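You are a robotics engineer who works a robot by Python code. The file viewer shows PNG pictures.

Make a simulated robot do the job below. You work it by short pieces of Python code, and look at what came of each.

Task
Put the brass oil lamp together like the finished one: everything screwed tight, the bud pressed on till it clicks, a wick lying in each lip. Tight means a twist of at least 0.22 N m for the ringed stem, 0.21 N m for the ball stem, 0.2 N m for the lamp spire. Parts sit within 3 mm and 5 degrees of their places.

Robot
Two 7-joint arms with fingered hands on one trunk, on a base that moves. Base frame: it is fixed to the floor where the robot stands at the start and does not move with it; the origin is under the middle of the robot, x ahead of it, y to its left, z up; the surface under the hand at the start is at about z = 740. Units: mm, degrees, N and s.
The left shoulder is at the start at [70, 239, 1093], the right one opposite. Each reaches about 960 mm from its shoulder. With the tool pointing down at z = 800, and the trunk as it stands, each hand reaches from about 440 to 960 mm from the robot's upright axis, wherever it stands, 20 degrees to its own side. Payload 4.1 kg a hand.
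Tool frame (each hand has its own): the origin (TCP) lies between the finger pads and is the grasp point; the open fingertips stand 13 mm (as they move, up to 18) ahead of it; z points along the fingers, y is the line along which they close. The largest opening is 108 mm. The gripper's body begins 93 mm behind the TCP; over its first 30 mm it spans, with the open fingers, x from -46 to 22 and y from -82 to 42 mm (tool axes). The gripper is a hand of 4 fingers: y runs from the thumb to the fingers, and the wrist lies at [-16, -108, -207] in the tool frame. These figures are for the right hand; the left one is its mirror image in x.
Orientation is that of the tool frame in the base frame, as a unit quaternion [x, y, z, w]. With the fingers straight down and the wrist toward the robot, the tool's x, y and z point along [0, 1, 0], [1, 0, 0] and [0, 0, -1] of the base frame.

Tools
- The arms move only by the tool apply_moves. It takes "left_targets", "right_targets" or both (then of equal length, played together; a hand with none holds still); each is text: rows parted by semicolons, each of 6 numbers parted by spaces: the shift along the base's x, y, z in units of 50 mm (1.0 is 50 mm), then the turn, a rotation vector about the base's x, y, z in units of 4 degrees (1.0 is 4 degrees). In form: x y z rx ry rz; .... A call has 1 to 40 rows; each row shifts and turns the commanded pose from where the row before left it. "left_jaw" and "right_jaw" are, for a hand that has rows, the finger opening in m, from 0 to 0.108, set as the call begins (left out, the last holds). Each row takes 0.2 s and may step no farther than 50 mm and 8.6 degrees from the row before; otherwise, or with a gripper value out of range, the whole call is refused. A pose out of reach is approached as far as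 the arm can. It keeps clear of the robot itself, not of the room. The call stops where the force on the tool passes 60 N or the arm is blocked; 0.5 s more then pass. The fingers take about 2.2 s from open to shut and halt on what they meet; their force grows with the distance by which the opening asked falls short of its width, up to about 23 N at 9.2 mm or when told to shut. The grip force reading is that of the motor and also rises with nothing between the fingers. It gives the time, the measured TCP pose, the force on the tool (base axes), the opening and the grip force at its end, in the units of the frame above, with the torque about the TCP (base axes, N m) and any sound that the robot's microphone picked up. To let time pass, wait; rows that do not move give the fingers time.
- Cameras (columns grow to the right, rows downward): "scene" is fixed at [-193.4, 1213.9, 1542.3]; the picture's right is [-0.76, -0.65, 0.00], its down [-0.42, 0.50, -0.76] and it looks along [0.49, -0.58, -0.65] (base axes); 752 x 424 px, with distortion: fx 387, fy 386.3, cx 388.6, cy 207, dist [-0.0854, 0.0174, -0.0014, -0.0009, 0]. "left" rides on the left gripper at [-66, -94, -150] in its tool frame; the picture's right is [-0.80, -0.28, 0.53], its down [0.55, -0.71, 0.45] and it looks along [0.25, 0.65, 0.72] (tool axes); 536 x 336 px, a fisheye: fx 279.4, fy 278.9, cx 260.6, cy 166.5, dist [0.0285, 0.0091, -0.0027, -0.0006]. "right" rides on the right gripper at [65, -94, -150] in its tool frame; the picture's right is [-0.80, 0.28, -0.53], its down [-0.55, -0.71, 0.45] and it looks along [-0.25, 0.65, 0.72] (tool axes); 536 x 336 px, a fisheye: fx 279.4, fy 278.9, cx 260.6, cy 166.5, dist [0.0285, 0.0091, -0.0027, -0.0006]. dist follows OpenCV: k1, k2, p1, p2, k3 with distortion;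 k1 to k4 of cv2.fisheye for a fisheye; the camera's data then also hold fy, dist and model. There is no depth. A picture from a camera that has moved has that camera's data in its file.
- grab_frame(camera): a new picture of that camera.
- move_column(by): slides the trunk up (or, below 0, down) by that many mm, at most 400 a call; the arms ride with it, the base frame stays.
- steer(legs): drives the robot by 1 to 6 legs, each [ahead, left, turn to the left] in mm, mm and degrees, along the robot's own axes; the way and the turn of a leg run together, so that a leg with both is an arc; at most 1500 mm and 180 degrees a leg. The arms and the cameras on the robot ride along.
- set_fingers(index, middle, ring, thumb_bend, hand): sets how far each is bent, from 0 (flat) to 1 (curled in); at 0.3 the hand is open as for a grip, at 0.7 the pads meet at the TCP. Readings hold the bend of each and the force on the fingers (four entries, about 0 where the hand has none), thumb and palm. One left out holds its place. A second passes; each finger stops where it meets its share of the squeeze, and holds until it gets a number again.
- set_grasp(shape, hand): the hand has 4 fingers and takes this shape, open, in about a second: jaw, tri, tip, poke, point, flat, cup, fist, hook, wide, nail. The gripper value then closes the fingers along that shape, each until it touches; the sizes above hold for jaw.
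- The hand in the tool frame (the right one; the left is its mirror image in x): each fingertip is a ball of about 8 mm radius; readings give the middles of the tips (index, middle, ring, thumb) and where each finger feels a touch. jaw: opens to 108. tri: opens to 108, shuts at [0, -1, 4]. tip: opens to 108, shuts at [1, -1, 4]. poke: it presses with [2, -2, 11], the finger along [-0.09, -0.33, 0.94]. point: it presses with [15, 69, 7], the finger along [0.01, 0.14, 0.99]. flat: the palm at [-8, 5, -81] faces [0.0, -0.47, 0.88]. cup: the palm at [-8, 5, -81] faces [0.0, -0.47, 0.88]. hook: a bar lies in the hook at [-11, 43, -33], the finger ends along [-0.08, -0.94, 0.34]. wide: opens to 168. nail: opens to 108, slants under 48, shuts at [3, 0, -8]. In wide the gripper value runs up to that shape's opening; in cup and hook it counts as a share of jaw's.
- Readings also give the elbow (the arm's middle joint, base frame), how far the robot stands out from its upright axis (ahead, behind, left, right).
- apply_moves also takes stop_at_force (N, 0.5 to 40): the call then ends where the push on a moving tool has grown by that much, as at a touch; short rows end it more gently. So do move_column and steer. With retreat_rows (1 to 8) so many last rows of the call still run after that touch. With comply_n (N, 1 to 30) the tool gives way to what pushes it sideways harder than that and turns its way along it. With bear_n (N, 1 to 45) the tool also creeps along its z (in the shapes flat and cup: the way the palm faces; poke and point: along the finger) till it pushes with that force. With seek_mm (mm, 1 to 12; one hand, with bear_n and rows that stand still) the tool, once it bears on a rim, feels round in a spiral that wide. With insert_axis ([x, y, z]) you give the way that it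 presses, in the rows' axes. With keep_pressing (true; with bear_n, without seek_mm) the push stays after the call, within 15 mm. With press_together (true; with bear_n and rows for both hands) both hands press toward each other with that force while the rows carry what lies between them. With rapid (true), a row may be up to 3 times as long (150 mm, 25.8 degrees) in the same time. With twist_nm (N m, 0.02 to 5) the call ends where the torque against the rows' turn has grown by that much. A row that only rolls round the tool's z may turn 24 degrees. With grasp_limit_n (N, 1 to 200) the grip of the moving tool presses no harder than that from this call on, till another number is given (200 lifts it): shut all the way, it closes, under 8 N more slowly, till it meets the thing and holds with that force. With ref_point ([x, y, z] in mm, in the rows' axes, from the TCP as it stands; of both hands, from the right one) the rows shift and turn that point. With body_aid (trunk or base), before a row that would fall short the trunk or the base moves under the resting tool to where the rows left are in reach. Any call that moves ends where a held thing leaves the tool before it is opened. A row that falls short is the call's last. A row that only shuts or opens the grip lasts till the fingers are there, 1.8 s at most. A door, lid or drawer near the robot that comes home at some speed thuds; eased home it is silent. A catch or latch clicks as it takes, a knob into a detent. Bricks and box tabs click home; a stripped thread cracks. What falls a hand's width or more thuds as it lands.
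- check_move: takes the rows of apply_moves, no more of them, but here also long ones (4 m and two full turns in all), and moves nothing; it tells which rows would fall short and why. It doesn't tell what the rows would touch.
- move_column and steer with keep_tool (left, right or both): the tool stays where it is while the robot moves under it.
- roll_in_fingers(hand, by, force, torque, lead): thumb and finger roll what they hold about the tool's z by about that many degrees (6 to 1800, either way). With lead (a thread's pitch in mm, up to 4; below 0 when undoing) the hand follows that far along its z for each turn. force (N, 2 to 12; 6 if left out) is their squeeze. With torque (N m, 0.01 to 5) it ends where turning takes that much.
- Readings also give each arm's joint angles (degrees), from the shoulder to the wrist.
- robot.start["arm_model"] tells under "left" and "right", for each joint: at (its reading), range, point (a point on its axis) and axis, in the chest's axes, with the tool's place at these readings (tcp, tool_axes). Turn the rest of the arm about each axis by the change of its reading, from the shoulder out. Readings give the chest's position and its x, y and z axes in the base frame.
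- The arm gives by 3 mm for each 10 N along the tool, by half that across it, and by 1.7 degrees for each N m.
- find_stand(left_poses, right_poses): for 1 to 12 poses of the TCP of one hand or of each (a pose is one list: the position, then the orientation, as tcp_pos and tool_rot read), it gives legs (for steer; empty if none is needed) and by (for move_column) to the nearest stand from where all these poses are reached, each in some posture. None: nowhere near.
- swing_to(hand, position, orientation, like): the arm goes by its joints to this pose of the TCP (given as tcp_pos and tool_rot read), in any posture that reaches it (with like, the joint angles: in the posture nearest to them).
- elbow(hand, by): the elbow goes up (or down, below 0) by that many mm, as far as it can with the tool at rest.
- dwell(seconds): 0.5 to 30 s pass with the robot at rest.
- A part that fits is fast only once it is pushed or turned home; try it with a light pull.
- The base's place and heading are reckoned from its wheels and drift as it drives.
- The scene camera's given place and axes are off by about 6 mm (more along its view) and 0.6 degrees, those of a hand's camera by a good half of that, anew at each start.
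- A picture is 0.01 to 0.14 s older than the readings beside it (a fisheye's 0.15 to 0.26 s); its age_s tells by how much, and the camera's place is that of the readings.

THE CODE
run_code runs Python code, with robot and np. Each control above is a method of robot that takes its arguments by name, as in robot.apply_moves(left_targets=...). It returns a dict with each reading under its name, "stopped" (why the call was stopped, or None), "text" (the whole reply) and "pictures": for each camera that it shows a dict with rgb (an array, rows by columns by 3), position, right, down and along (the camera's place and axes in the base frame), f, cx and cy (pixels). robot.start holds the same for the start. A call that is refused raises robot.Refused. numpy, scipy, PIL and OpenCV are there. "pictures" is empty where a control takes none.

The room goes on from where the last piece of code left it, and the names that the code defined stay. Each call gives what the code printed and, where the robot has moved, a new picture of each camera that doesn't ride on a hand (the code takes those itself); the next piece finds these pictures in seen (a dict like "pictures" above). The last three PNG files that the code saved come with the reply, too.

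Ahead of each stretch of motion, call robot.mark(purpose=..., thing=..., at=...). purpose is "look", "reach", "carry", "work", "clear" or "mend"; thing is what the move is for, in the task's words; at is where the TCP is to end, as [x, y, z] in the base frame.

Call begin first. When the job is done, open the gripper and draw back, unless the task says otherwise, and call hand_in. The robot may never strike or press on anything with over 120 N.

Request:
begin()

```text
The code runs in /workdir/runs/start0.
clock: 0.0
left_tcp_pos: [467.7, 485.5, 992.6]
left_tool_rot: [0.708, 0.707, -0.001, -0.001]
left_contact_force: [0.2, 0.3, 0.3]
left_torque: [0.0, 0.02, 0.04]
left_finger_gap: 107.6
left_grasp_force: 0.1
left_shape: jaw
left_bend: [0.3, 0.3, 0.3, 0.3]
left_finger forces: [0.0, 0.1, 0.0, 0.0, 0.0, 0.0]
left_fingertips: [[-9.1, 61.4, 4.2], [9.2, 61.3, 4.3], [28.2, 61.9, -0.8], [6.1, -60.3, 1.8]]
left_joint angles: [1.0, 73.1, 28.5, 134.0, 74.0, -93.2, 34.7]
left_elbow: [100.3, 609.5, 997.3]
right_tcp_pos: [558.9, 59.7, 973.3]
right_tool_rot: [0.707, 0.707, -0.001, 0.0]
right_contact_force: [-0.3, 0.4, -0.3]
right_torque: [0.01, 0.02, -0.01]
right_finger_gap: 107.7
right_grasp_force: 0.0
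right_shape: jaw
right_bend: [0.3, 0.3, 0.3, 0.3]
right_finger forces: [0.0, 0.0, 0.1, 0.0, 0.1, 0.0]
right_fingertips: [[9.4, 61.1, 3.7], [-10.2, 61.8, 4.1], [-28.1, 62.7, 0.6], [-7.2, -61.3, 1.9]]
right_joint angles: [98.4, 33.8, -70.9, 101.8, -113.8, 90.8, -92.1]
right_elbow: [461.7, -291.1, 1202.0]
trunk travel left (down, up): [-600.0, 340.0]
robot x, y, heading: [2.1, 2.0, -0.0]
stands out: [641.0, 289.0, 692.0, 342.0]
chest position: [4.2, 2.5, 1092.5]
chest axes: [[1.0, 0.0, -0.0034], [0.0, 1.0, -0.002], [0.0034, 0.002, 1.0]]
at 0 s; pictures: scene
```

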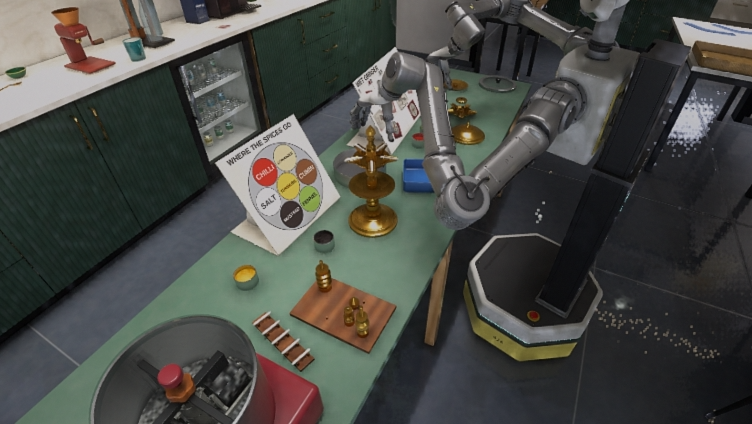

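```python
from PIL import Image
import cv2, json
print(robot.start.keys())
print(robot.start['arm_model'])
pics={}
for c in ['scene','left','right']:
    r=robot.grab_frame(camera=c)
    p=r['pictures'][c]; pics[c]=p
    print(c,{k:v for k,v in p.items() if k!='rgb'})
    im=Image.fromarray(p['rgb']); im=im.resize((im.width*2,im.height*2),Image.LANCZOS); im.save(f'{c}.png')
```

```text
dict_keys(['stopped', 'text', 'clock', 'left_tcp_pos', 'left_tool_rot', 'left_contact_force', 'left_torque', 'left_finger_gap', 'left_grasp_force', 'left_shape', 'left_bend', 'left_finger forces', 'left_fingertips', 'left_joint angles', 'left_elbow', 'right_tcp_pos', 'right_tool_rot', 'right_contact_force', 'right_torque', 'right_finger_gap', 'right_grasp_force', 'right_shape', 'right_bend', 'right_finger forces', 'right_fingertips', 'right_joint angles', 'right_elbow', 'trunk travel left (down, up)', 'robot x, y, heading', 'stands out', 'chest position', 'chest axes', 'pictures', 'arm_model'])
{'left': {'at': [0.95, 73.15, 28.51, 133.99, 73.97, -93.22, 34.66], 'range': [[-66.0, 170.0], [-23.0, 147.0], [-147.0, 147.0], [2.0, 144.0], [-164.0, 164.0], [-115.0, 115.0], [-172.0, 172.0]], 'point': [[66.3, 163.4, 0.9], [66.7, 237.0, 1.0], [67.9, 347.0, -32.1], [98.1, 607.9, -94.3], [182.8, 572.4, -33.3], [351.2, 498.2, 110.8], [384.6, 498.3, 67.0]], 'axis': [[0.001, -0.9547, -0.2975], [0.9998, -0.0049, 0.0192], [-0.0103, -0.9576, 0.2879], [0.4921, -0.2555, -0.8322], [-0.6192, 0.5692, -0.5409], [-0.4522, -0.8216, -0.3471], [-0.6062, -0.0024, 0.7953]], 'slides': [False, False, False, False, False, False, False], 'tcp': [460.6, 482.6, -95.6], 'tool_axes': [[-0.0001, 1.0, 0.0029], [1.0, 0.0001, 0.0055], [0.0055, 0.0029, -1.0]]}, 'right': {'at': [98.38, 33.78, -70.86, 101.81, -113.84, 90.78, -92.07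], 'range': [[-66.0, 170.0], [-23.0, 147.0], [-147.0, 147.0], [2.0, 144.0], [-164.0, 164.0], [-115.0, 115.0], [-172.0, 172.0]], 'point': [[66.3, -167.9, 0.2], [87.7, -234.2, 23.9], [196.6, -260.8, 49.3], [457.4, -292.3, 111.0], [490.2, -187.6, 122.1], [442.9, 39.1, 90.6], [476.3, 39.3, 46.9]], 'axis': [[-0.001, -0.9559, 0.2936], [0.149, -0.2904, -0.9452], [0.9474, -0.232, 0.2206], [-0.2336, -0.03, 0.9719], [0.0202, 0.9992, 0.0357], [-0.7947, 0.0377, -0.6058], [0.6063, 0.0025, -0.7952]], 'slides': [False, False, False, False, False, False, False], 'tcp': [552.3, 56.0, -115.6], 'tool_axes': [[-0.0003, 1.0, 0.003], [1.0, 0.0003, 0.0056], [0.0056, 0.003, -1.0]]}}
scene {'position': array([-193.4, 1213.9, 1542.3]), 'right': array([-0.7641, -0.6451,  0.    ]), 'down': array([-0.4193,  0.4967, -0.7599]), 'along': array([ 0.4902, -0.5806, -0.65  ]), 'f': 387.0, 'cx': 388.6, 'cy': 207.0, 'fy': 386.3, 'dist': array([-0.0854,  0.0174, -0.0014, -0.0009,  0.    ]), 'model': 'radial', 'age_s': 0.019}
left {'position': array([ 375.2,  421.4, 1143. ]), 'right': array([-0.2833, -0.7977, -0.5325]), 'down': array([-0.7066,  0.549 , -0.4464]), 'along': array([ 0.6484,  0.2498, -0.7192]), 'f': 279.4, 'cx': 260.6, 'cy': 166.5, 'fy': 278.9, 'dist': array([ 0.0285,  0.0091, -0.0027, -0.0006]), 'model': 'fisheye', 'age_s': 0.183}
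right {'position': array([ 465.6,  125.6, 1123.2]), 'right': array([ 0.2842, -0.7971,  0.5328]), 'down': array([-0.7063, -0.5498, -0.446 ]), 'along': array([ 0.6485, -0.2496, -0.7192]), 'f': 279.4, 'cx': 260.6, 'cy': 166.5, 'fy': 278.9, 'dist': array([ 0.0285,  0.0091, -0.0027, -0.0006]), 'model': 'fisheye', 'age_s': 0.241}
at 0 s; pictures: scene.png, left.png, right.png
```

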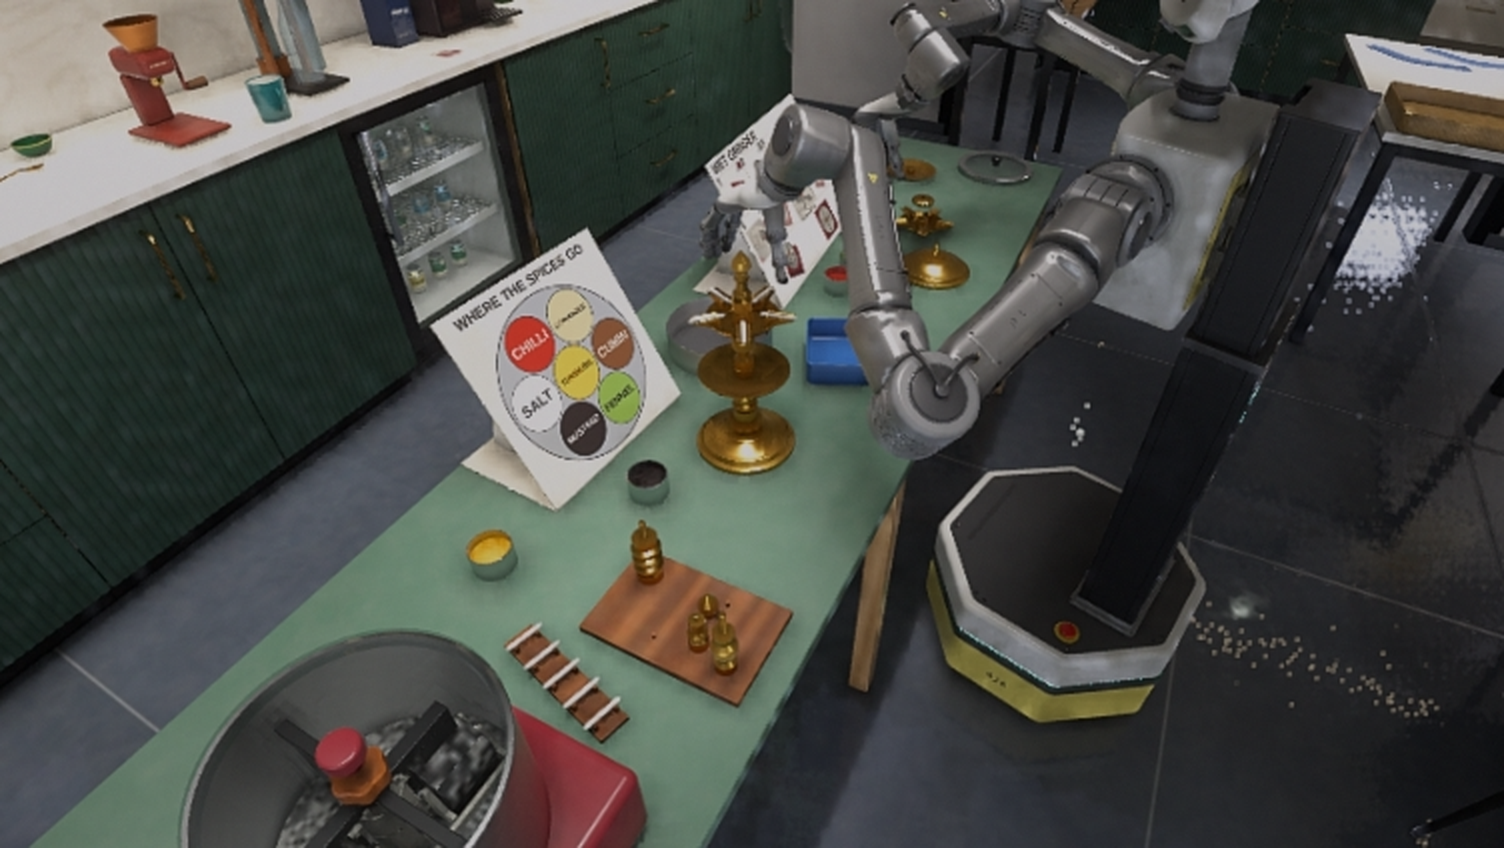

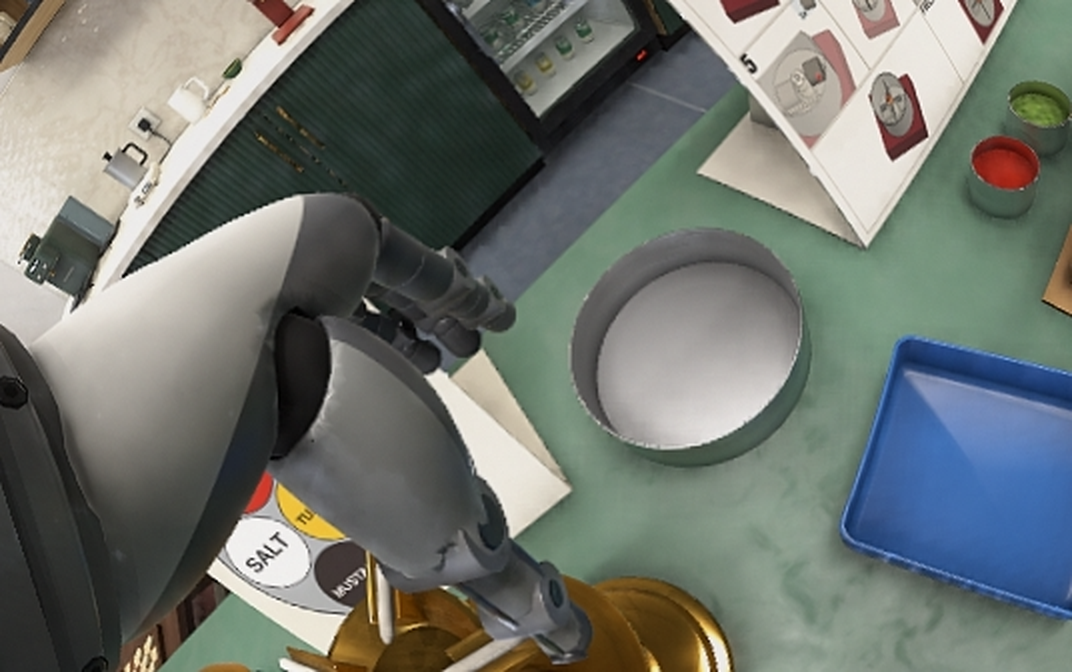

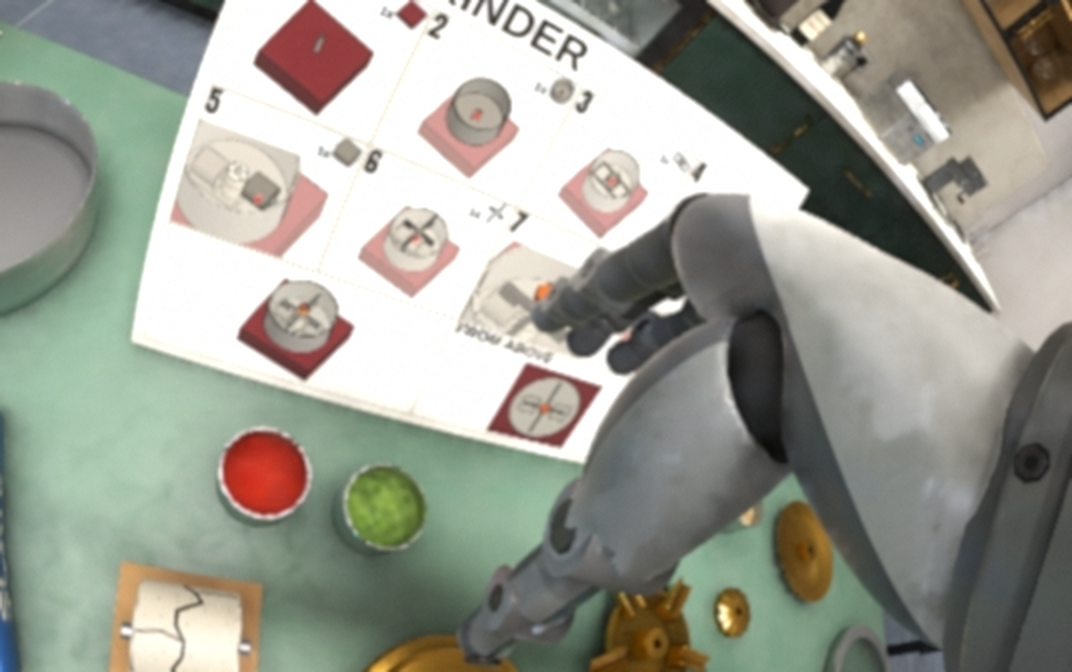

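```python
from scipy.spatial.transform import Rotation as Rot
def ray(p,u,v):
    K=np.array([[p['f'],0,p['cx']],[0,p['fy'],p['cy']],[0,0,1.]])
    pt=np.array([[[u,v]]],float)
    if p['model']=='fisheye':
        xd=(u-p['cx'])/p['f']; yd=(v-p['cy'])/p['fy']; td=np.hypot(xd,yd); k=p['dist']; t=td
        for _ in range(30):
            t=td/(1+k[0]*t**2+k[1]*t**4+k[2]*t**6+k[3]*t**8)
        s=np.sin(t)/max(td,1e-9)
        d=xd*s*p['right']+yd*s*p['down']+np.cos(t)*p['along']
    else:
        x,y=cv2.undistortPoints(pt,K,np.array(p['dist']))[0,0]
        d=x*p['right']+y*p['down']+p['along']
    return np.array(p['position'],float),d/np.linalg.norm(d)
def onz(p,u,v,z):
    o,d=ray(p,u,v); return o+d*(z-o[2])/d[2]
def proj(p,X):
    X=np.atleast_2d(np.array(X,float))-p['position']
    x=X@p['right'];y=X@p['down'];z=X@p['along']
    k=p['dist']
    if p['model']=='fisheye':
        r=np.hypot(x,y);t=np.arctan2(r,z);td=t*(1+k[0]*t**2+k[1]*t**4+k[2]*t**6+k[3]*t**8)
        s=td/np.maximum(r,1e-9); a=x*s;b=y*s
    else:
        x=x/z;y=y/z;r2=x*x+y*y;c=1+k[0]*r2+k[1]*r2**2+k[4]*r2**3
        a=x*c+2*k[2]*x*y+k[3]*(r2+2*x*x); b=y*c+k[2]*(r2+2*y*y)+2*k[3]*x*y
    return np.stack([a*p['f']+p['cx'],b*p['fy']+p['cy']],1)
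def tri(obs):
    A=np.zeros((3,3));b=np.zeros(3);R=[]
    for p,u,v in obs:
        o,d=ray(p,u,v);M=np.eye(3)-np.outer(d,d);A+=M;b+=M@o;R.append((o,M))
    X=np.linalg.solve(A,b)
    return X,[np.linalg.norm(M@(X-o)) for o,M in R]
from PIL import ImageDraw
def crop(p,box,s,name,grid=10,marks=None,gamma=1.0):
    a=p['rgb']
    if gamma!=1: a=(255*(a/255.)**gamma).astype(np.uint8)
    im=Image.fromarray(a).crop(box); im=im.resize((int(im.width*s),int(im.height*s)),Image.BICUBIC)
    d=ImageDraw.Draw(im)
    if grid:
        for u in range((box[0]//grid+1)*grid,box[2],grid):
            x=(u+.5-box[0])*s; d.line([x,0,x,7],fill=(255,255,0)); d.text((x+2,7),str(u),fill=(255,255,0))
        for v in range((box[1]//grid+1)*grid,box[3],grid):
            y=(v+.5-box[1])*s; d.line([0,y,7,y],fill=(255,255,0)); d.text((9,y-5),str(v),fill=(255,255,0))
    if marks is not None:
        for m in marks:
            x=(m[0]+.5-box[0])*s;y=(m[1]+.5-box[1])*s
            d.ellipse([x-1.5,y-1.5,x+1.5,y+1.5],fill=(0,255,255))
    im.save(name); return im
# average several scene frames
fr=[robot.grab_frame(camera='scene')['pictures']['scene'] for i in range(8)]
S=dict(fr[0]); S['rgb']=np.mean([f['rgb'] for f in fr],0).round().astype(np.uint8)
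crop(S,(335,115,415,245),8,'a.png',gamma=.8)
crop(S,(240,245,410,380),7,'b.png',gamma=.8)
crop(S,(400,60,540,200),7,'c.png',gamma=.8)
for n,(u,v) in dict(fin=(373,221),base=(468,135),bowl=(461,112),plate=(455,86),lid=(497,85),ring=(324,288),wick1=(262,319),wick5=(301,356),board1=(290,313),b2=(370,352),b3=(396,308)).items():
    print(n,onz(S,u,v,740).round())
```

```text
fin [406. 579. 740.]
base [456. -62. 740.]
bowl [ 588. -220.  740.]
plate [ 767. -450.  740.]
lid [ 610. -608.  740.]
ring [331. 850. 740.]
wick1 [ 376. 1012.  740.]
wick5 [ 231. 1014.  740.]
board1 [338. 957. 740.]
b2 [121. 906. 740.]
b3 [151. 778. 740.]
at 0 s; pictures: a.png, b.png, c.png
```

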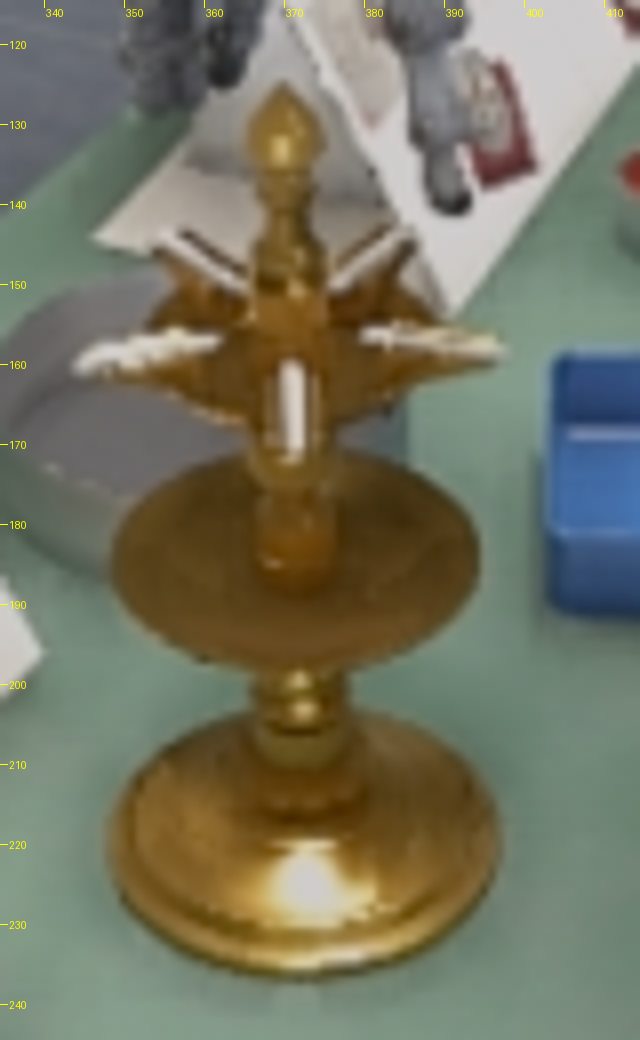

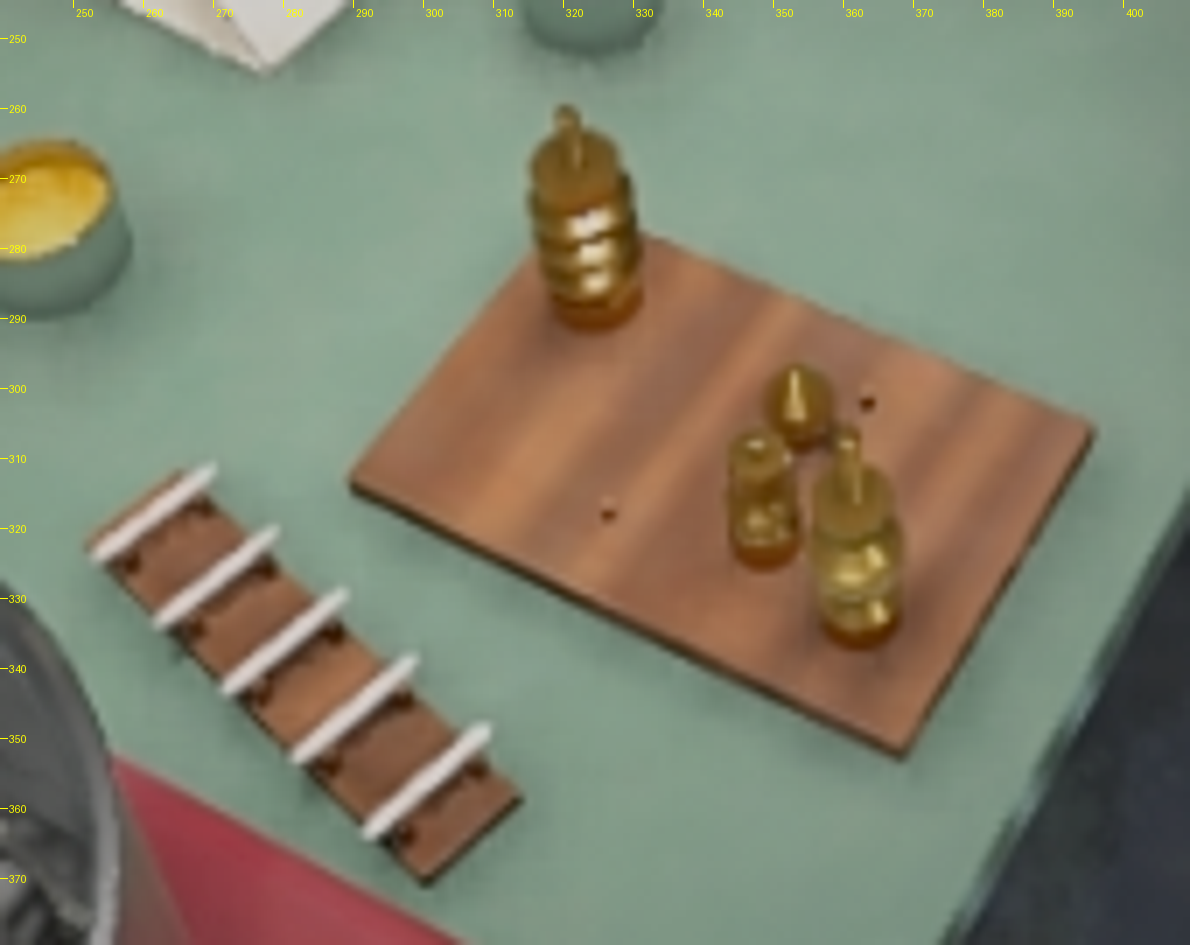

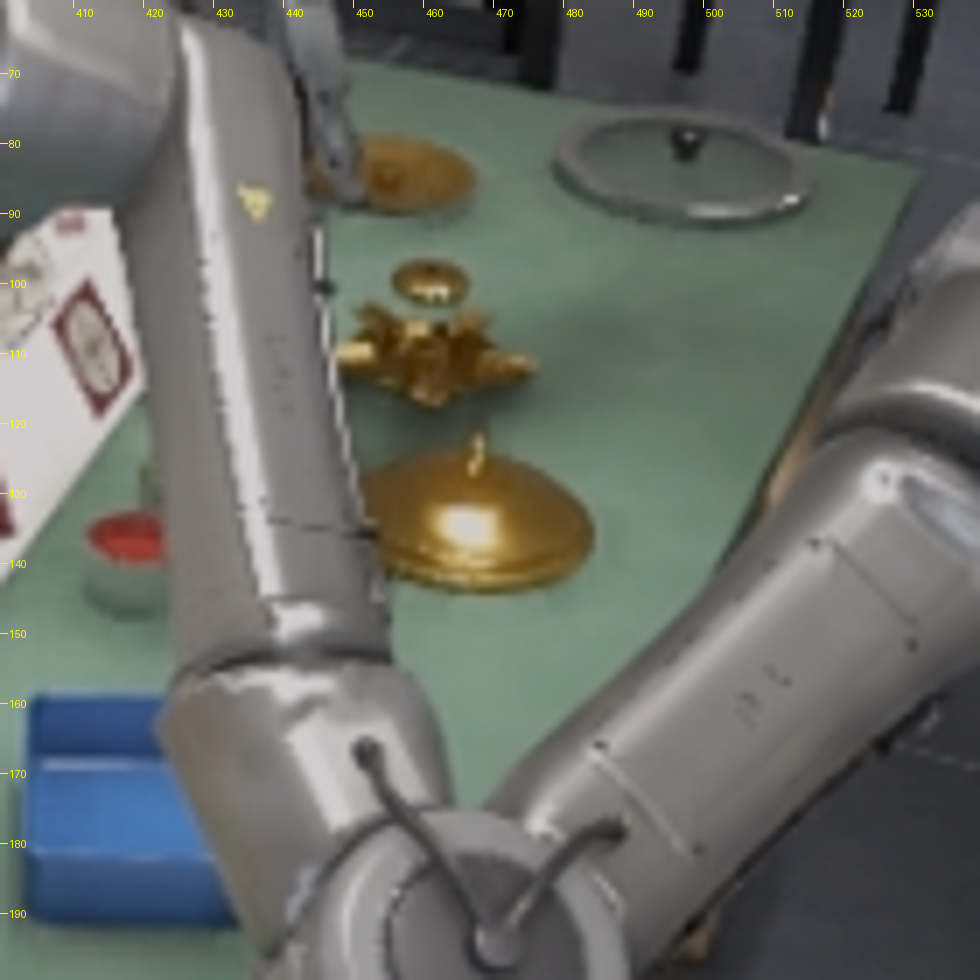

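```python
def avg(c,n=6):
    fr=[robot.grab_frame(camera=c)['pictures'][c] for i in range(n)]
    S=dict(fr[0]); S['rgb']=np.mean([f['rgb'] for f in fr],0).round().astype(np.uint8); return S
L0=avg('left');R0=avg('right')
crop(R0,(170,230,460,336),5,'a.png',gamma=.8)
crop(L0,(90,250,390,336),5,'b.png',gamma=.8)
for uv in [(530,84),(503,140),(455,232),(410,325),(375,380),(355,420),(445,68),(350,130),(230,233),(100,350),(20,420)]:
    print(uv,onz(S,*uv,740).round())
# top view
def topview(p,z,x0,x1,y0,y1,res,name,g=50):
    xs=np.arange(x1,x0,-res); ys=np.arange(y1,y0,-res)
    Y,X=np.meshgrid(ys,xs)
    P=np.stack([X.ravel(),Y.ravel(),np.full(X.size,z)],1)
    uv=proj(p,P).astype(np.float32)
    im=cv2.remap(p['rgb'],uv[:,0].reshape(X.shape),uv[:,1].reshape(X.shape),cv2.INTER_CUBIC)
    im=Image.fromarray(im); d=ImageDraw.Draw(im)
    for x in np.arange(np.ceil(x0/g)*g,x1,g):
        r=(x1-x)/res; d.line([0,r,10,r],fill=(255,255,0)); d.text((12,r-5),str(int(x)),fill=(255,255,0))
    for y in np.arange(np.ceil(y0/g)*g,y1,g):
        c=(y1-y)/res; d.line([c,0,c,10],fill=(255,255,0)); d.text((c-8,12),str(int(y)),fill=(255,255,0))
    if name: im.save(name)
    return im
topview(S,740,-100,1050,-800,1400,1.5,'c.png',100)
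```

```text
(530, 84) [ 485. -739.  740.]
(503, 140) [ 327. -121.  740.]
(455, 232) [187. 457. 740.]
(410, 325) [ 95. 793. 740.]
(375, 380) [ 69. 948. 740.]
(355, 420) [  44. 1035.  740.]
(445, 68) [ 945. -627.  740.]
(350, 130) [854. 223. 740.]
(230, 233) [697. 896. 740.]
(100, 350) [ 591. 1318.  740.]
(20, 420) [ 552. 1498.  740.]
at 0 s; pictures: a.png, b.png, c.png
```

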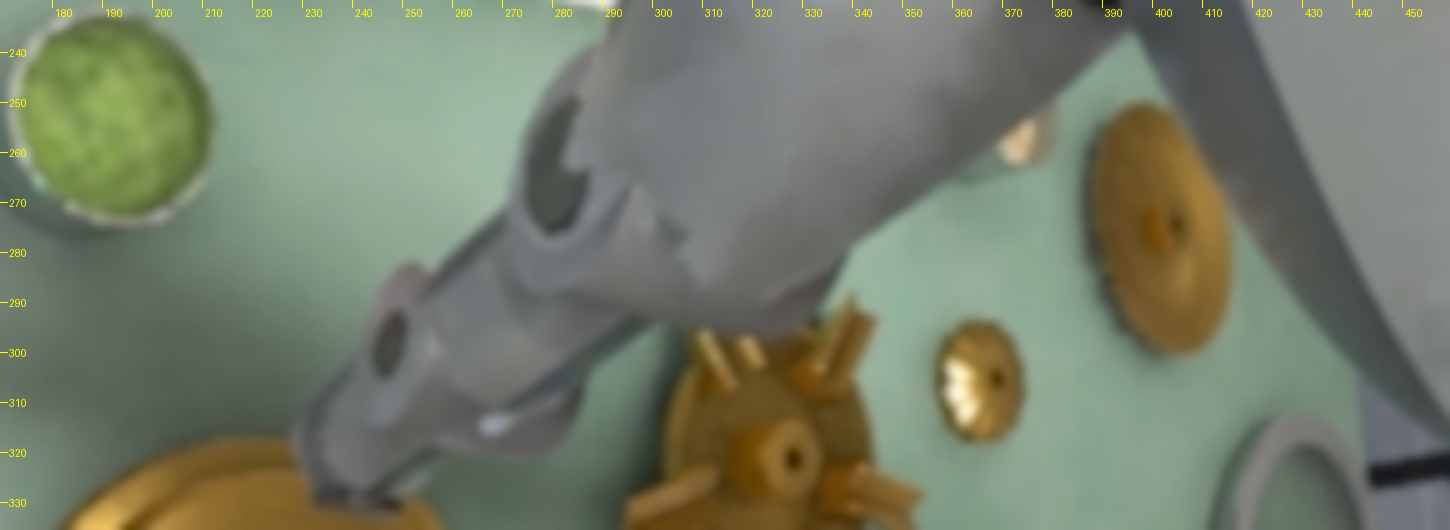

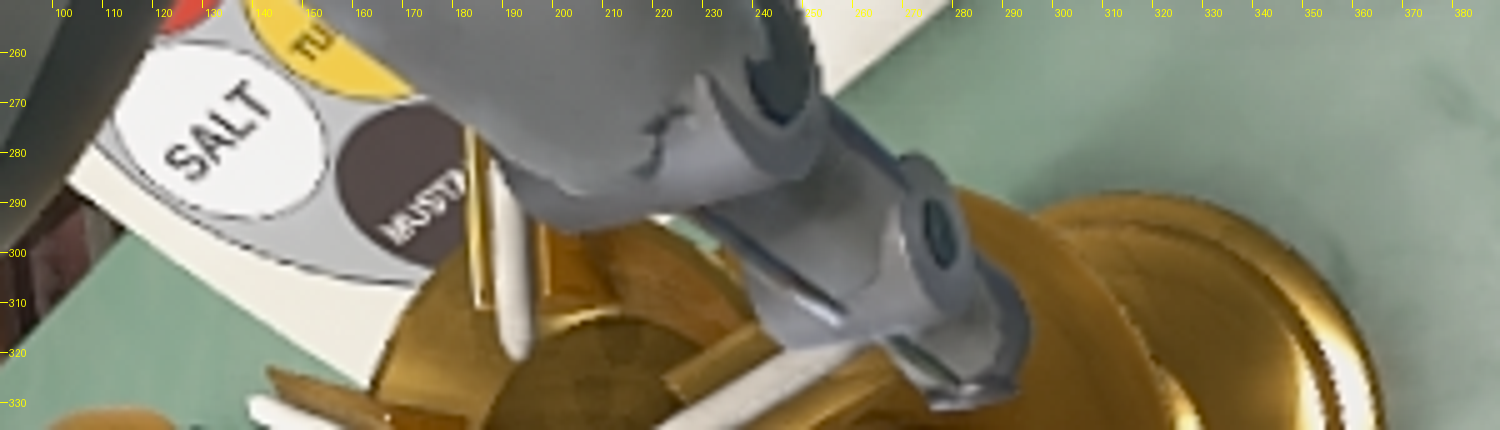

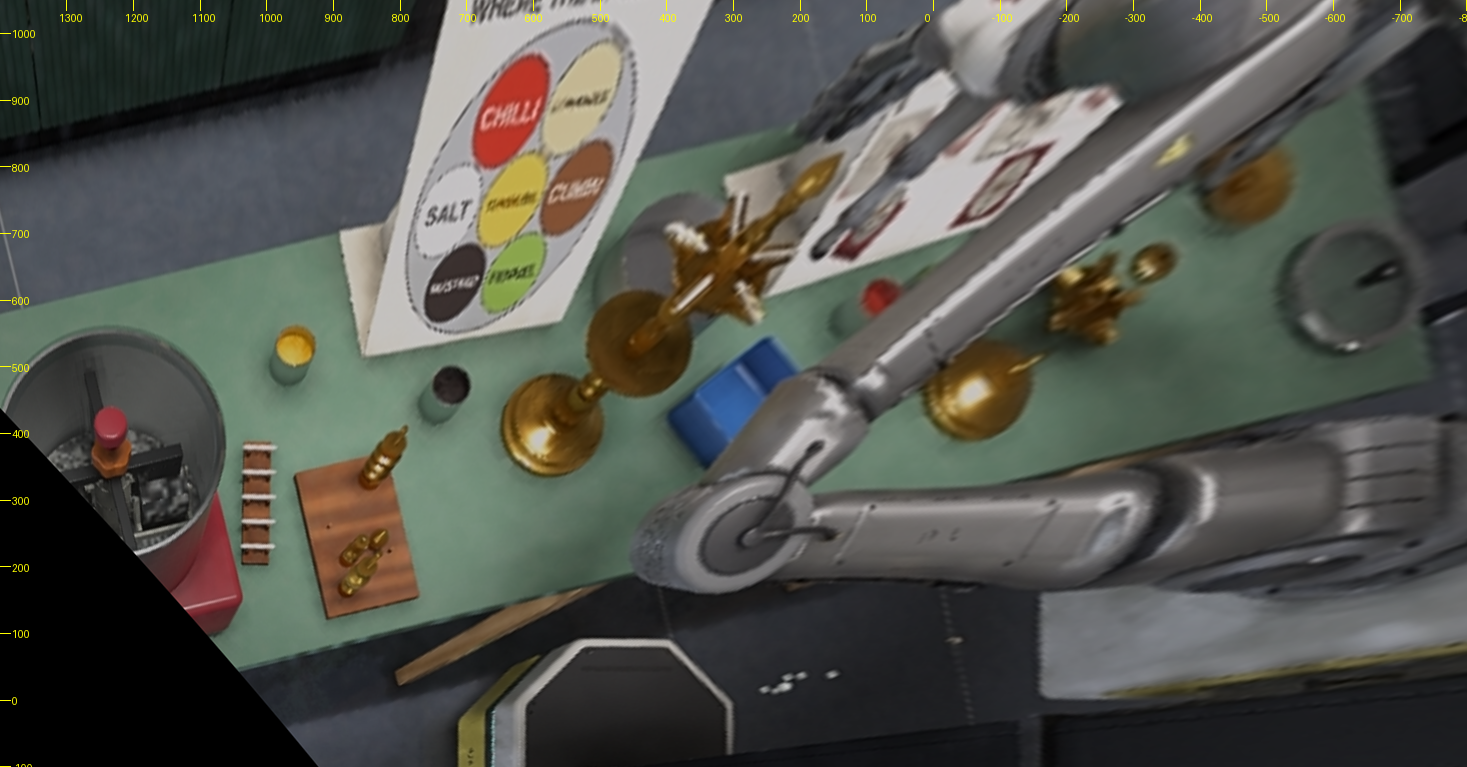

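```python
def zon(p,u,v,xy):
    o,d=ray(p,u,v); t=np.dot(np.array(xy)-o[:2],d[:2])/np.dot(d[:2],d[:2]); return o+t*d
def circ(c,r,z,n=48):
    a=np.linspace(0,2*np.pi,n,endpoint=False); return np.stack([c[0]+r*np.cos(a),c[1]+r*np.sin(a),np.full(n,z)],1)
from scipy.optimize import least_squares
def fitc(p,pts,z):
    P=np.array([onz(p,u,v,z) for u,v in pts])[:,:2]
    r=least_squares(lambda q:np.linalg.norm(P-q[:2],axis=1)-q[2],[*P.mean(0),30]); return r.x.round(1),np.abs(r.fun).max().round(1)
print(fitc(S,[(347.7,219.5),(397.3,218.5),(372.5,236.5),(355,231),(390,231)],743))
F=fitc(S,[(347.7,219.5),(397.3,218.5),(372.5,236.5),(355,231),(390,231)],743)[0][:2]
for n,uv in dict(stem_bot=(372.3,212),plate_c=(371.5,184.5),ballbot=(371.3,185),bowlrim=(370.8,158),spirebot=(370.5,151),budbot=(370,136),top=(370,125)).items():
    print(n,zon(S,*uv,F).round(1))
for z in (835,840,845,850):
    print(z,fitc(S,[(348.5,184),(394.6,183.5),(371.5,198.3),(380,171.7),(360,172.5)],z))
for n,(b,t,s) in dict(ring=((324.3,287),(321.7,267.7),(320.5,261)),ball=((362,332),(361,315.5),(360.5,306.5)),spire=((349,321.5),(347.8,309.5),(347.6,307.5)),bud=((354,305),(353.3,298),(353.3,297))).items():
    B=onz(S,*b,748); print(n,B.round(1),zon(S,*t,B[:2]).round(1),zon(S,*s,B[:2]).round(1))
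crop(S,(335,115,415,245),8,'a.png',gamma=.6)
crop(S,(335,285,385,345),16,'b.png',gamma=.7,grid=5)
crop(S,(305,250,345,300),16,'c.png',gamma=.7,grid=5)
```

```text
(array([410.8, 574. ,  75.8]), np.float64(1.6))
stem_bot [411.1 574.3 770.7]
plate_c [410.7 573.9 875.1]
ballbot [411.1 574.3 873.3]
bowlrim [410.2 573.4 964.9]
spirebot [410.3 573.5 987.1]
budbot [ 410.2  573.5 1032.8]
top [ 409.5  572.8 1064.7]
835 (array([449.3, 533.3,  69.4]), np.float64(1.2))
840 (array([444.7, 538.1,  68.9]), np.float64(1.2))
845 (array([440.2, 542.9,  68.5]), np.float64(1.2))
850 (array([435.6, 547.7,  68. ]), np.float64(1.1))
ring [327.8 851.1 748. ] [326.6 849.5 822.9] [326.6 849.5 847.4]
ball [165.5 883.8 748. ] [164.9 883.1 815.1] [164.5 882.7 848.9]
spire [208.1 883.1 748. ] [207.7 882.6 796.9] [207.6 882.5 804.7]
bud [231.7 841.6 748. ] [231.7 841.6 776.6] [231.5 841.4 780.6]
at 0 s; pictures: a.png, b.png, c.png
```

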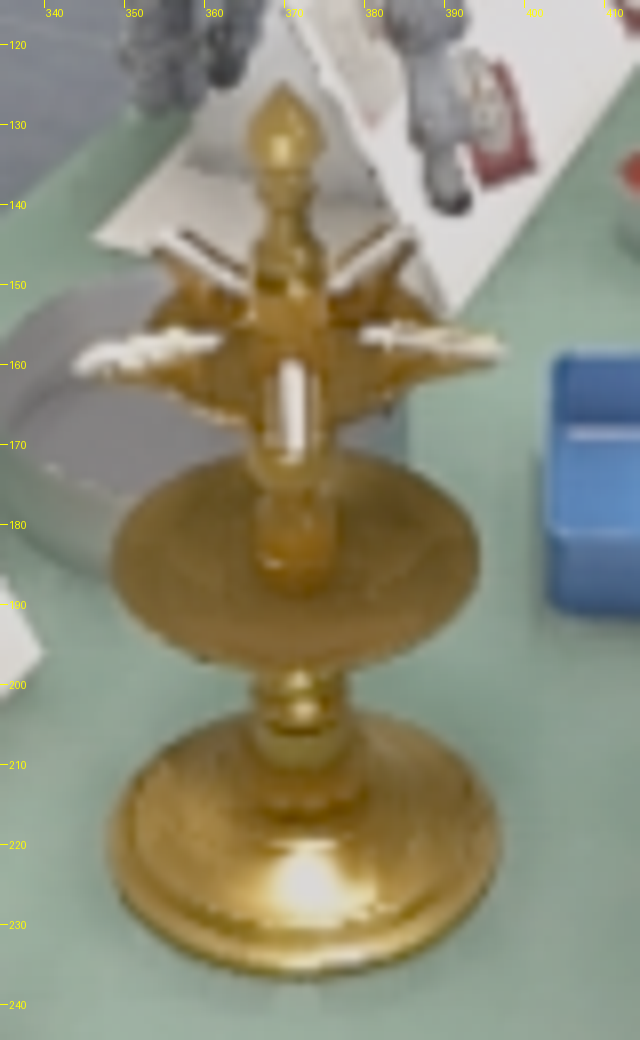

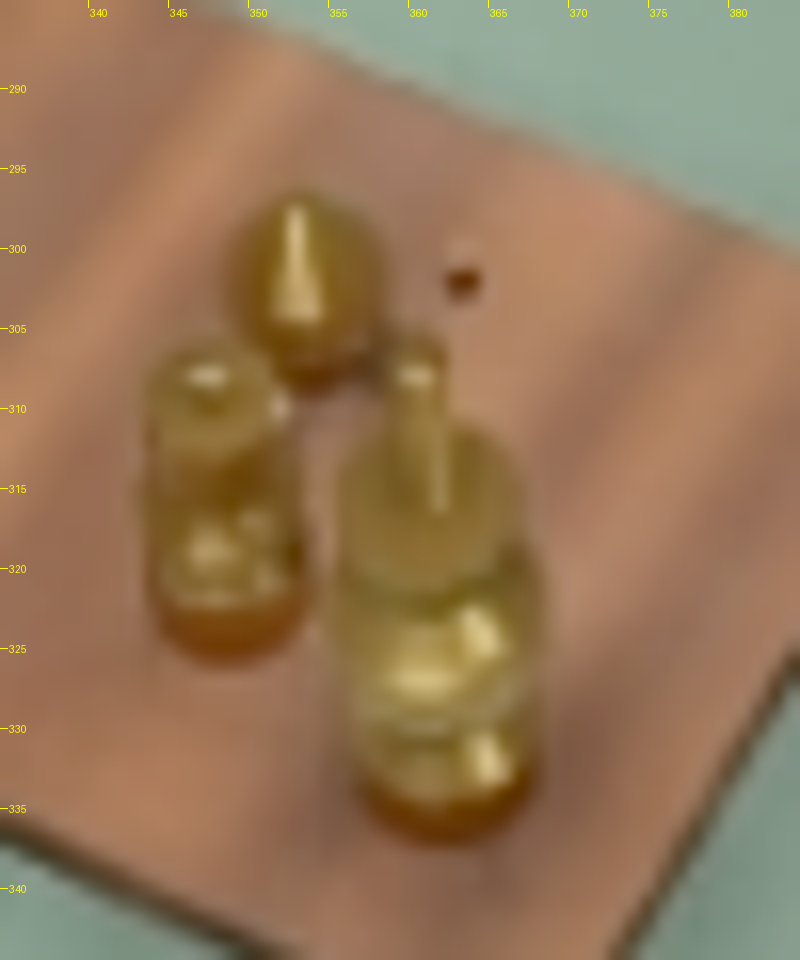

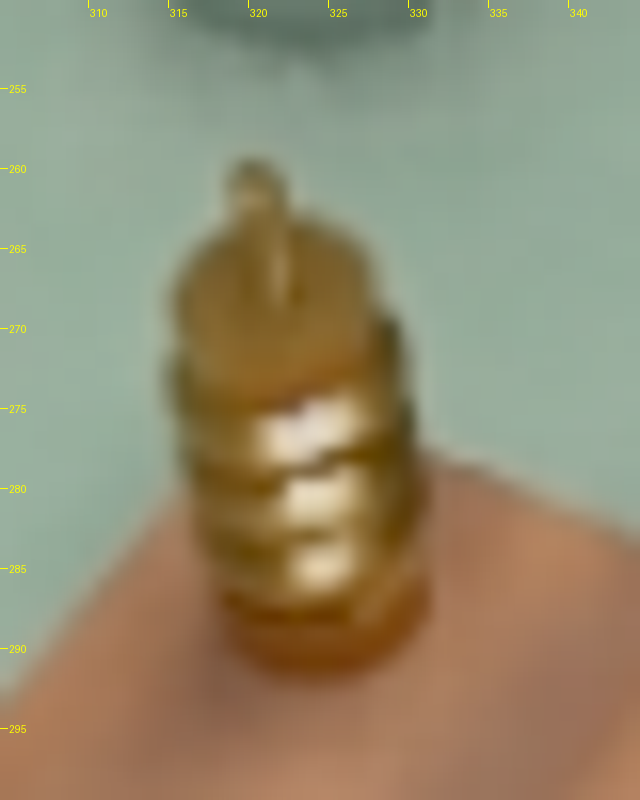

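```python
from scipy.spatial.transform import Slerp
from scipy.interpolate import CubicSpline, PchipInterpolator
R0m=np.array([[0,1,0],[1,0,0],[0,0,-1.]]).T
def ori(yaw,pitch=0,roll=0):
    # yaw about base z; pitch>0: fingers swing toward tool +y (ahead); roll about tool y
    return Rot.from_euler('z',yaw,degrees=True)*Rot.from_matrix(R0m)*Rot.from_euler('x',-pitch,degrees=True)*Rot.from_euler('y',roll,degrees=True)
st=robot.start
def upd(r):
    global st
    st=r; return r
def pose(h): return np.array(st[h+'_tcp_pos'],float),Rot.from_quat(st[h+'_tool_rot'])
def yawof(R):
    y=R.as_matrix()[:,1]; return np.degrees(np.arctan2(y[1],y[0]))
def path(start,wps,vmax=42,wmax=7.5,n=None,ease=True):
    P=np.array([start[0]]+[np.array(w[0],float) for w in wps]); Rs=Rot.concatenate([start[1]]+[w[1] for w in wps])
    seg=[max(np.linalg.norm(P[i+1]-P[i])/vmax,np.degrees((Rs[i+1]*Rs[i].inv()).magnitude())/wmax,1e-3) for i in range(len(P)-1)]
    T=np.r_[0,np.cumsum(seg)]
    f=PchipInterpolator(T,P) if len(P)>2 else (lambda t:P[0]+np.outer(t/T[-1],P[1]-P[0]))
    sl=Slerp(T,Rs)
    m=n or max(1,int(np.ceil(T[-1]*(1.15 if ease else 1)+(1 if ease else 0))))
    while True:
        s=np.arange(m+1)/m
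        if ease and m>2:
            a=min(.5,2.0/m); v=np.minimum(np.minimum((np.arange(m)+.5)/m,1-(np.arange(m)+.5)/m)/a,1); s=np.r_[0,np.cumsum(v)]/v.sum()
        t=np.clip(s*T[-1],0,T[-1]); Q=f(t); RR=sl(t)
        dp=np.diff(Q,axis=0); dr=np.degrees((RR[1:]*RR[:-1].inv()).as_rotvec())
        if np.linalg.norm(dp,axis=1).max()<49 and np.linalg.norm(dr,axis=1).max()<8.5: break
        m+=1
    return np.c_[dp,dr],Q,RR
def txt(rows): return '; '.join(' '.join('%.4f'%x for x in (*(np.array(r[:3])/50),*(np.array(r[3:])/4))) for r in rows)
def show(r,hs=('left',)):
    print('t',r['clock'],'stopped',r['stopped'])
    for h in hs:
        R=Rot.from_quat(r[h+'_tool_rot'])
        print(h,r[h+'_tcp_pos'],'yaw %.1f'%yawof(R),'z',R.as_matrix()[:,2].round(3),'F',r[h+'_contact_force'],'T',r[h+'_torque'],'gap',r[h+'_finger_gap'],'grip',r[h+'_grasp_force'])
        print('   q',r[h+'_joint angles'],'elbow',r[h+'_elbow'],'ff',r[h+'_finger forces'])
    for l in r['text'].split('\n'):
        if not l.startswith(('left_','right_','clock','trunk','robot x','stands','chest')): print('   |',l)
def chk(h,wps,start=None):
    p,R=pose(h); rows=[]
    for q,Q in wps:
        q=np.array(q,float); rows.append(np.r_[q-p,np.degrees((Q*R.inv()).as_rotvec())]); p,R=q,Q
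    r=robot.check_move(**{h+'_targets':txt(rows)}); print(r['text']); return r
for dz in (0,150,220):
    print('dz',dz)
    o=np.array([0,0,-dz])
    chk('left',[(o+[468,485,1150],ori(0)),(o+[380,700,1150],ori(20)),(o+[328,851,900],ori(40)),(o+[328,851,810],ori(40)),(o+[350,800,1170],ori(35)),(o+[500,450,1180],ori(10)),(o+[500,100,1050],ori(10)),(o+[456,-62,840],ori(30)),(o+[456,-62,840],ori(0)),(o+[456,-62,840],ori(-40)),(o+[456,-62,840],ori(-80)),(o+[456,-62,840],ori(-120)),(o+[456,-62,840],ori(-150))])
print(onz(S,430,345,0), onz(S,497,199,0))
```

```text
dz 0
left hand would fall short: row 7, 8, 9, 10, 11, 12, 13 (row 7: joint 2 at its end (1 is at the shoulder); short by 39.0 mm and 0.0 degrees; the last pose is in reach with the trunk moved by 100.0 mm; with body_aid the robot looks for a place from which the rows are in reach)
left fingertips at the last pose, as now bent (base frame): [[397.0, -85.0, 837.0], [406.0, -102.0, 837.0], [415.0, -117.0, 841.0], [511.0, -37.0, 839.0]]
dz 150
left hand would fall short: row 7, 8, 9, 10, 11, 12, 13 (row 7: joint 1, 2, 4 at its end (1 is at the shoulder); short by 81.0 mm and 0.0 degrees; another posture of the arm reaches the last pose; with body_aid the robot looks for a place from which the rows are in reach)
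left fingertips at the last pose, as now bent (base frame): [[397.0, -85.0, 687.0], [406.0, -102.0, 687.0], [415.0, -117.0, 691.0], [511.0, -37.0, 689.0]]
dz 220
left hand would fall short: row 7, 8, 9, 10, 11, 12, 13 (row 7: joint 1, 2, 4 at its end (1 is at the shoulder); short by 118.0 mm and 0.0 degrees; another posture of the arm reaches the last pose; with body_aid the robot looks for a place from which the rows are in reach)
left fingertips at the last pose, as now bent (base frame): [[397.0, -85.0, 617.0], [406.0, -102.0, 617.0], [415.0, -117.0, 621.0], [511.0, -37.0, 619.0]]
[232.38108713 429.22165989   0.        ] [ 495.43990599 -665.72499484    0.        ]
at 0 s; pictures: scene
```

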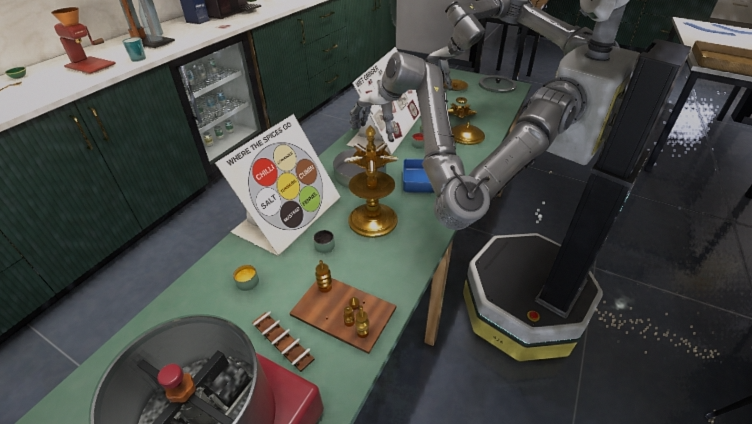

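```python
AM=robot.start['arm_model']
def rv(a,t):
    K=np.array([[0,-a[2],a[1]],[a[2],0,-a[0]],[-a[1],a[0],0]]); return np.eye(3)+np.sin(t)*K+(1-np.cos(t))*K@K
def fk(h,q):
    m=AM[h]; R=np.eye(3); t=np.zeros(3); pts=[];ax=[]
    for i in range(7):
        a=np.array(m['axis'][i]);a=a/np.linalg.norm(a);p=np.array(m['point'][i])
        pts.append(R@p+t);ax.append(R@a)
        Ri=rv(a,np.radians(q[i]-m['at'][i])); t=R@(p-Ri@p)+t; R=R@Ri
    return R@np.array(m['tcp'])+t,R@np.array(m['tool_axes']).T,np.array(pts),np.array(ax)
def ik(h,p,Rm,q0,it=60,cen=0.0):
    rg=np.array(AM[h]['range'],float); q=np.array(q0,float)
    for k in range(it):
        x,R,pts,ax=fk(h,q)
        e=np.r_[(p-x)/300,Rot.from_matrix(Rm@R.T).as_rotvec()]
        if np.linalg.norm(e)<5e-4 and (cen==0 or k>15): break
        J=np.r_[np.cross(ax,x-pts).T/300,ax.T]
        free=np.ones(7)
        for _ in range(3):
            Jf=J*free; Ji=Jf.T@np.linalg.inv(Jf@Jf.T+1e-3*np.eye(6))
            g=-cen*((q-rg.mean(1))/(np.ptp(rg,axis=1)/2))**5
            dq=np.degrees(Ji@e+(np.eye(7)-Ji@Jf)@(g*free))
            b=((q<=rg[:,0]+2.01)&(dq<0))|((q>=rg[:,1]-2.01)&(dq>0))
            if not b.any(): break
            free[b]=0
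        dq*=min(1,15/max(np.abs(dq).max(),1e-9)); q=np.clip(q+dq,rg[:,0]+2,rg[:,1]-2)
    x,R,pts,ax=fk(h,q)
    return q,np.linalg.norm(p-x),np.degrees(Rot.from_matrix(Rm@R.T).magnitude()),pts
def tochest(p,R,stand=(0,0,0,0)):
    dx,dy,hd,dz=stand; Z=Rot.from_euler('z',-hd,degrees=True)
    return Z.apply(np.array(p,float)-[4+dx,2.5+dy,1092.5+dz]-[3,1,-4]),(Z*R).as_matrix()
rng=np.random.default_rng(0)
def fam(h,p,R,stand,n=14):
    rg=np.array(AM[h]['range'],float); out=[]
    for i in range(n):
        q0=AM[h]['at'] if i==0 else rg[:,0]+np.ptp(rg,axis=1)*rng.random(7)
        q,e,er,pts=ik(h,*tochest(p,R,stand),q0,cen=.1)
        if e<3 and er<1: out.append((q,pts[3]))
    return out
for yaw in (40,0,-40,-80,-120,-160):
    print('yaw',yaw)
    for q,el in fam('left',[456,-62,840],ori(yaw),(0,0,0,0),8): print('  ',q.round(),el.round())
```

```text
yaw 40
   [  99.   15.  -87.  102. -106.  105.  -35.] [465. 170.  70.]
yaw 0
   [  83.   24.  -73.  118. -130.  102.  -75.] [470. 256.  -8.]
   [  78.   24.  -85.  135.   43. -108.  122.] [464. 270. -48.]
yaw -40
   [ 58.  28. -68. 136.  34. -93.  66.] [ 414.  335. -160.]
   [ 115.   32. -126.  135.   23.  -45.  123.] [434. 258. 192.]
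   [ 113.   34. -123.  135.   25.  -47.  119.] [438. 269. 179.]
   [  59.   27.  -50.  121. -135.   91. -134.] [ 421.  329. -148.]
yaw -80
   [ 46.  23. -46. 130.  57. -89.  12.] [ 373.  322. -228.]
   [  44.   18.  -31.  110. -120.   93.  168.] [ 368.  299. -241.]
   [  37.    6.  -20.  111. -130.  106.  158.] [ 329.  236. -287.]
yaw -120
   [ 60.  30. -53. 118.  92. -78. -28.] [ 425.  339. -133.]
   [ 58.  25. -49.  94. -88.  84. 130.] [ 421.  317. -156.]
   [  47.   11.  -28.   94. -105.  105.  127.] [ 379.  251. -236.]
   [  47.   15.  -35.  117.   81. -102.  -30.] [ 381.  272. -232.]
yaw -160
   [ 69.  23. -55. 103. 110. -95. -67.] [451. 279. -98.]
   [102.  28. -95.  99. 143. -62. -91.] [461. 245. 115.]
   [ 130.    7. -135.   87. -161.  -61. -136.] [383.  75. 221.]
   [ 84.  27. -85.  82. -53.  79.  83.] [469. 275.  -3.]
at 0 s; pictures: none, as the robot has not moved
```

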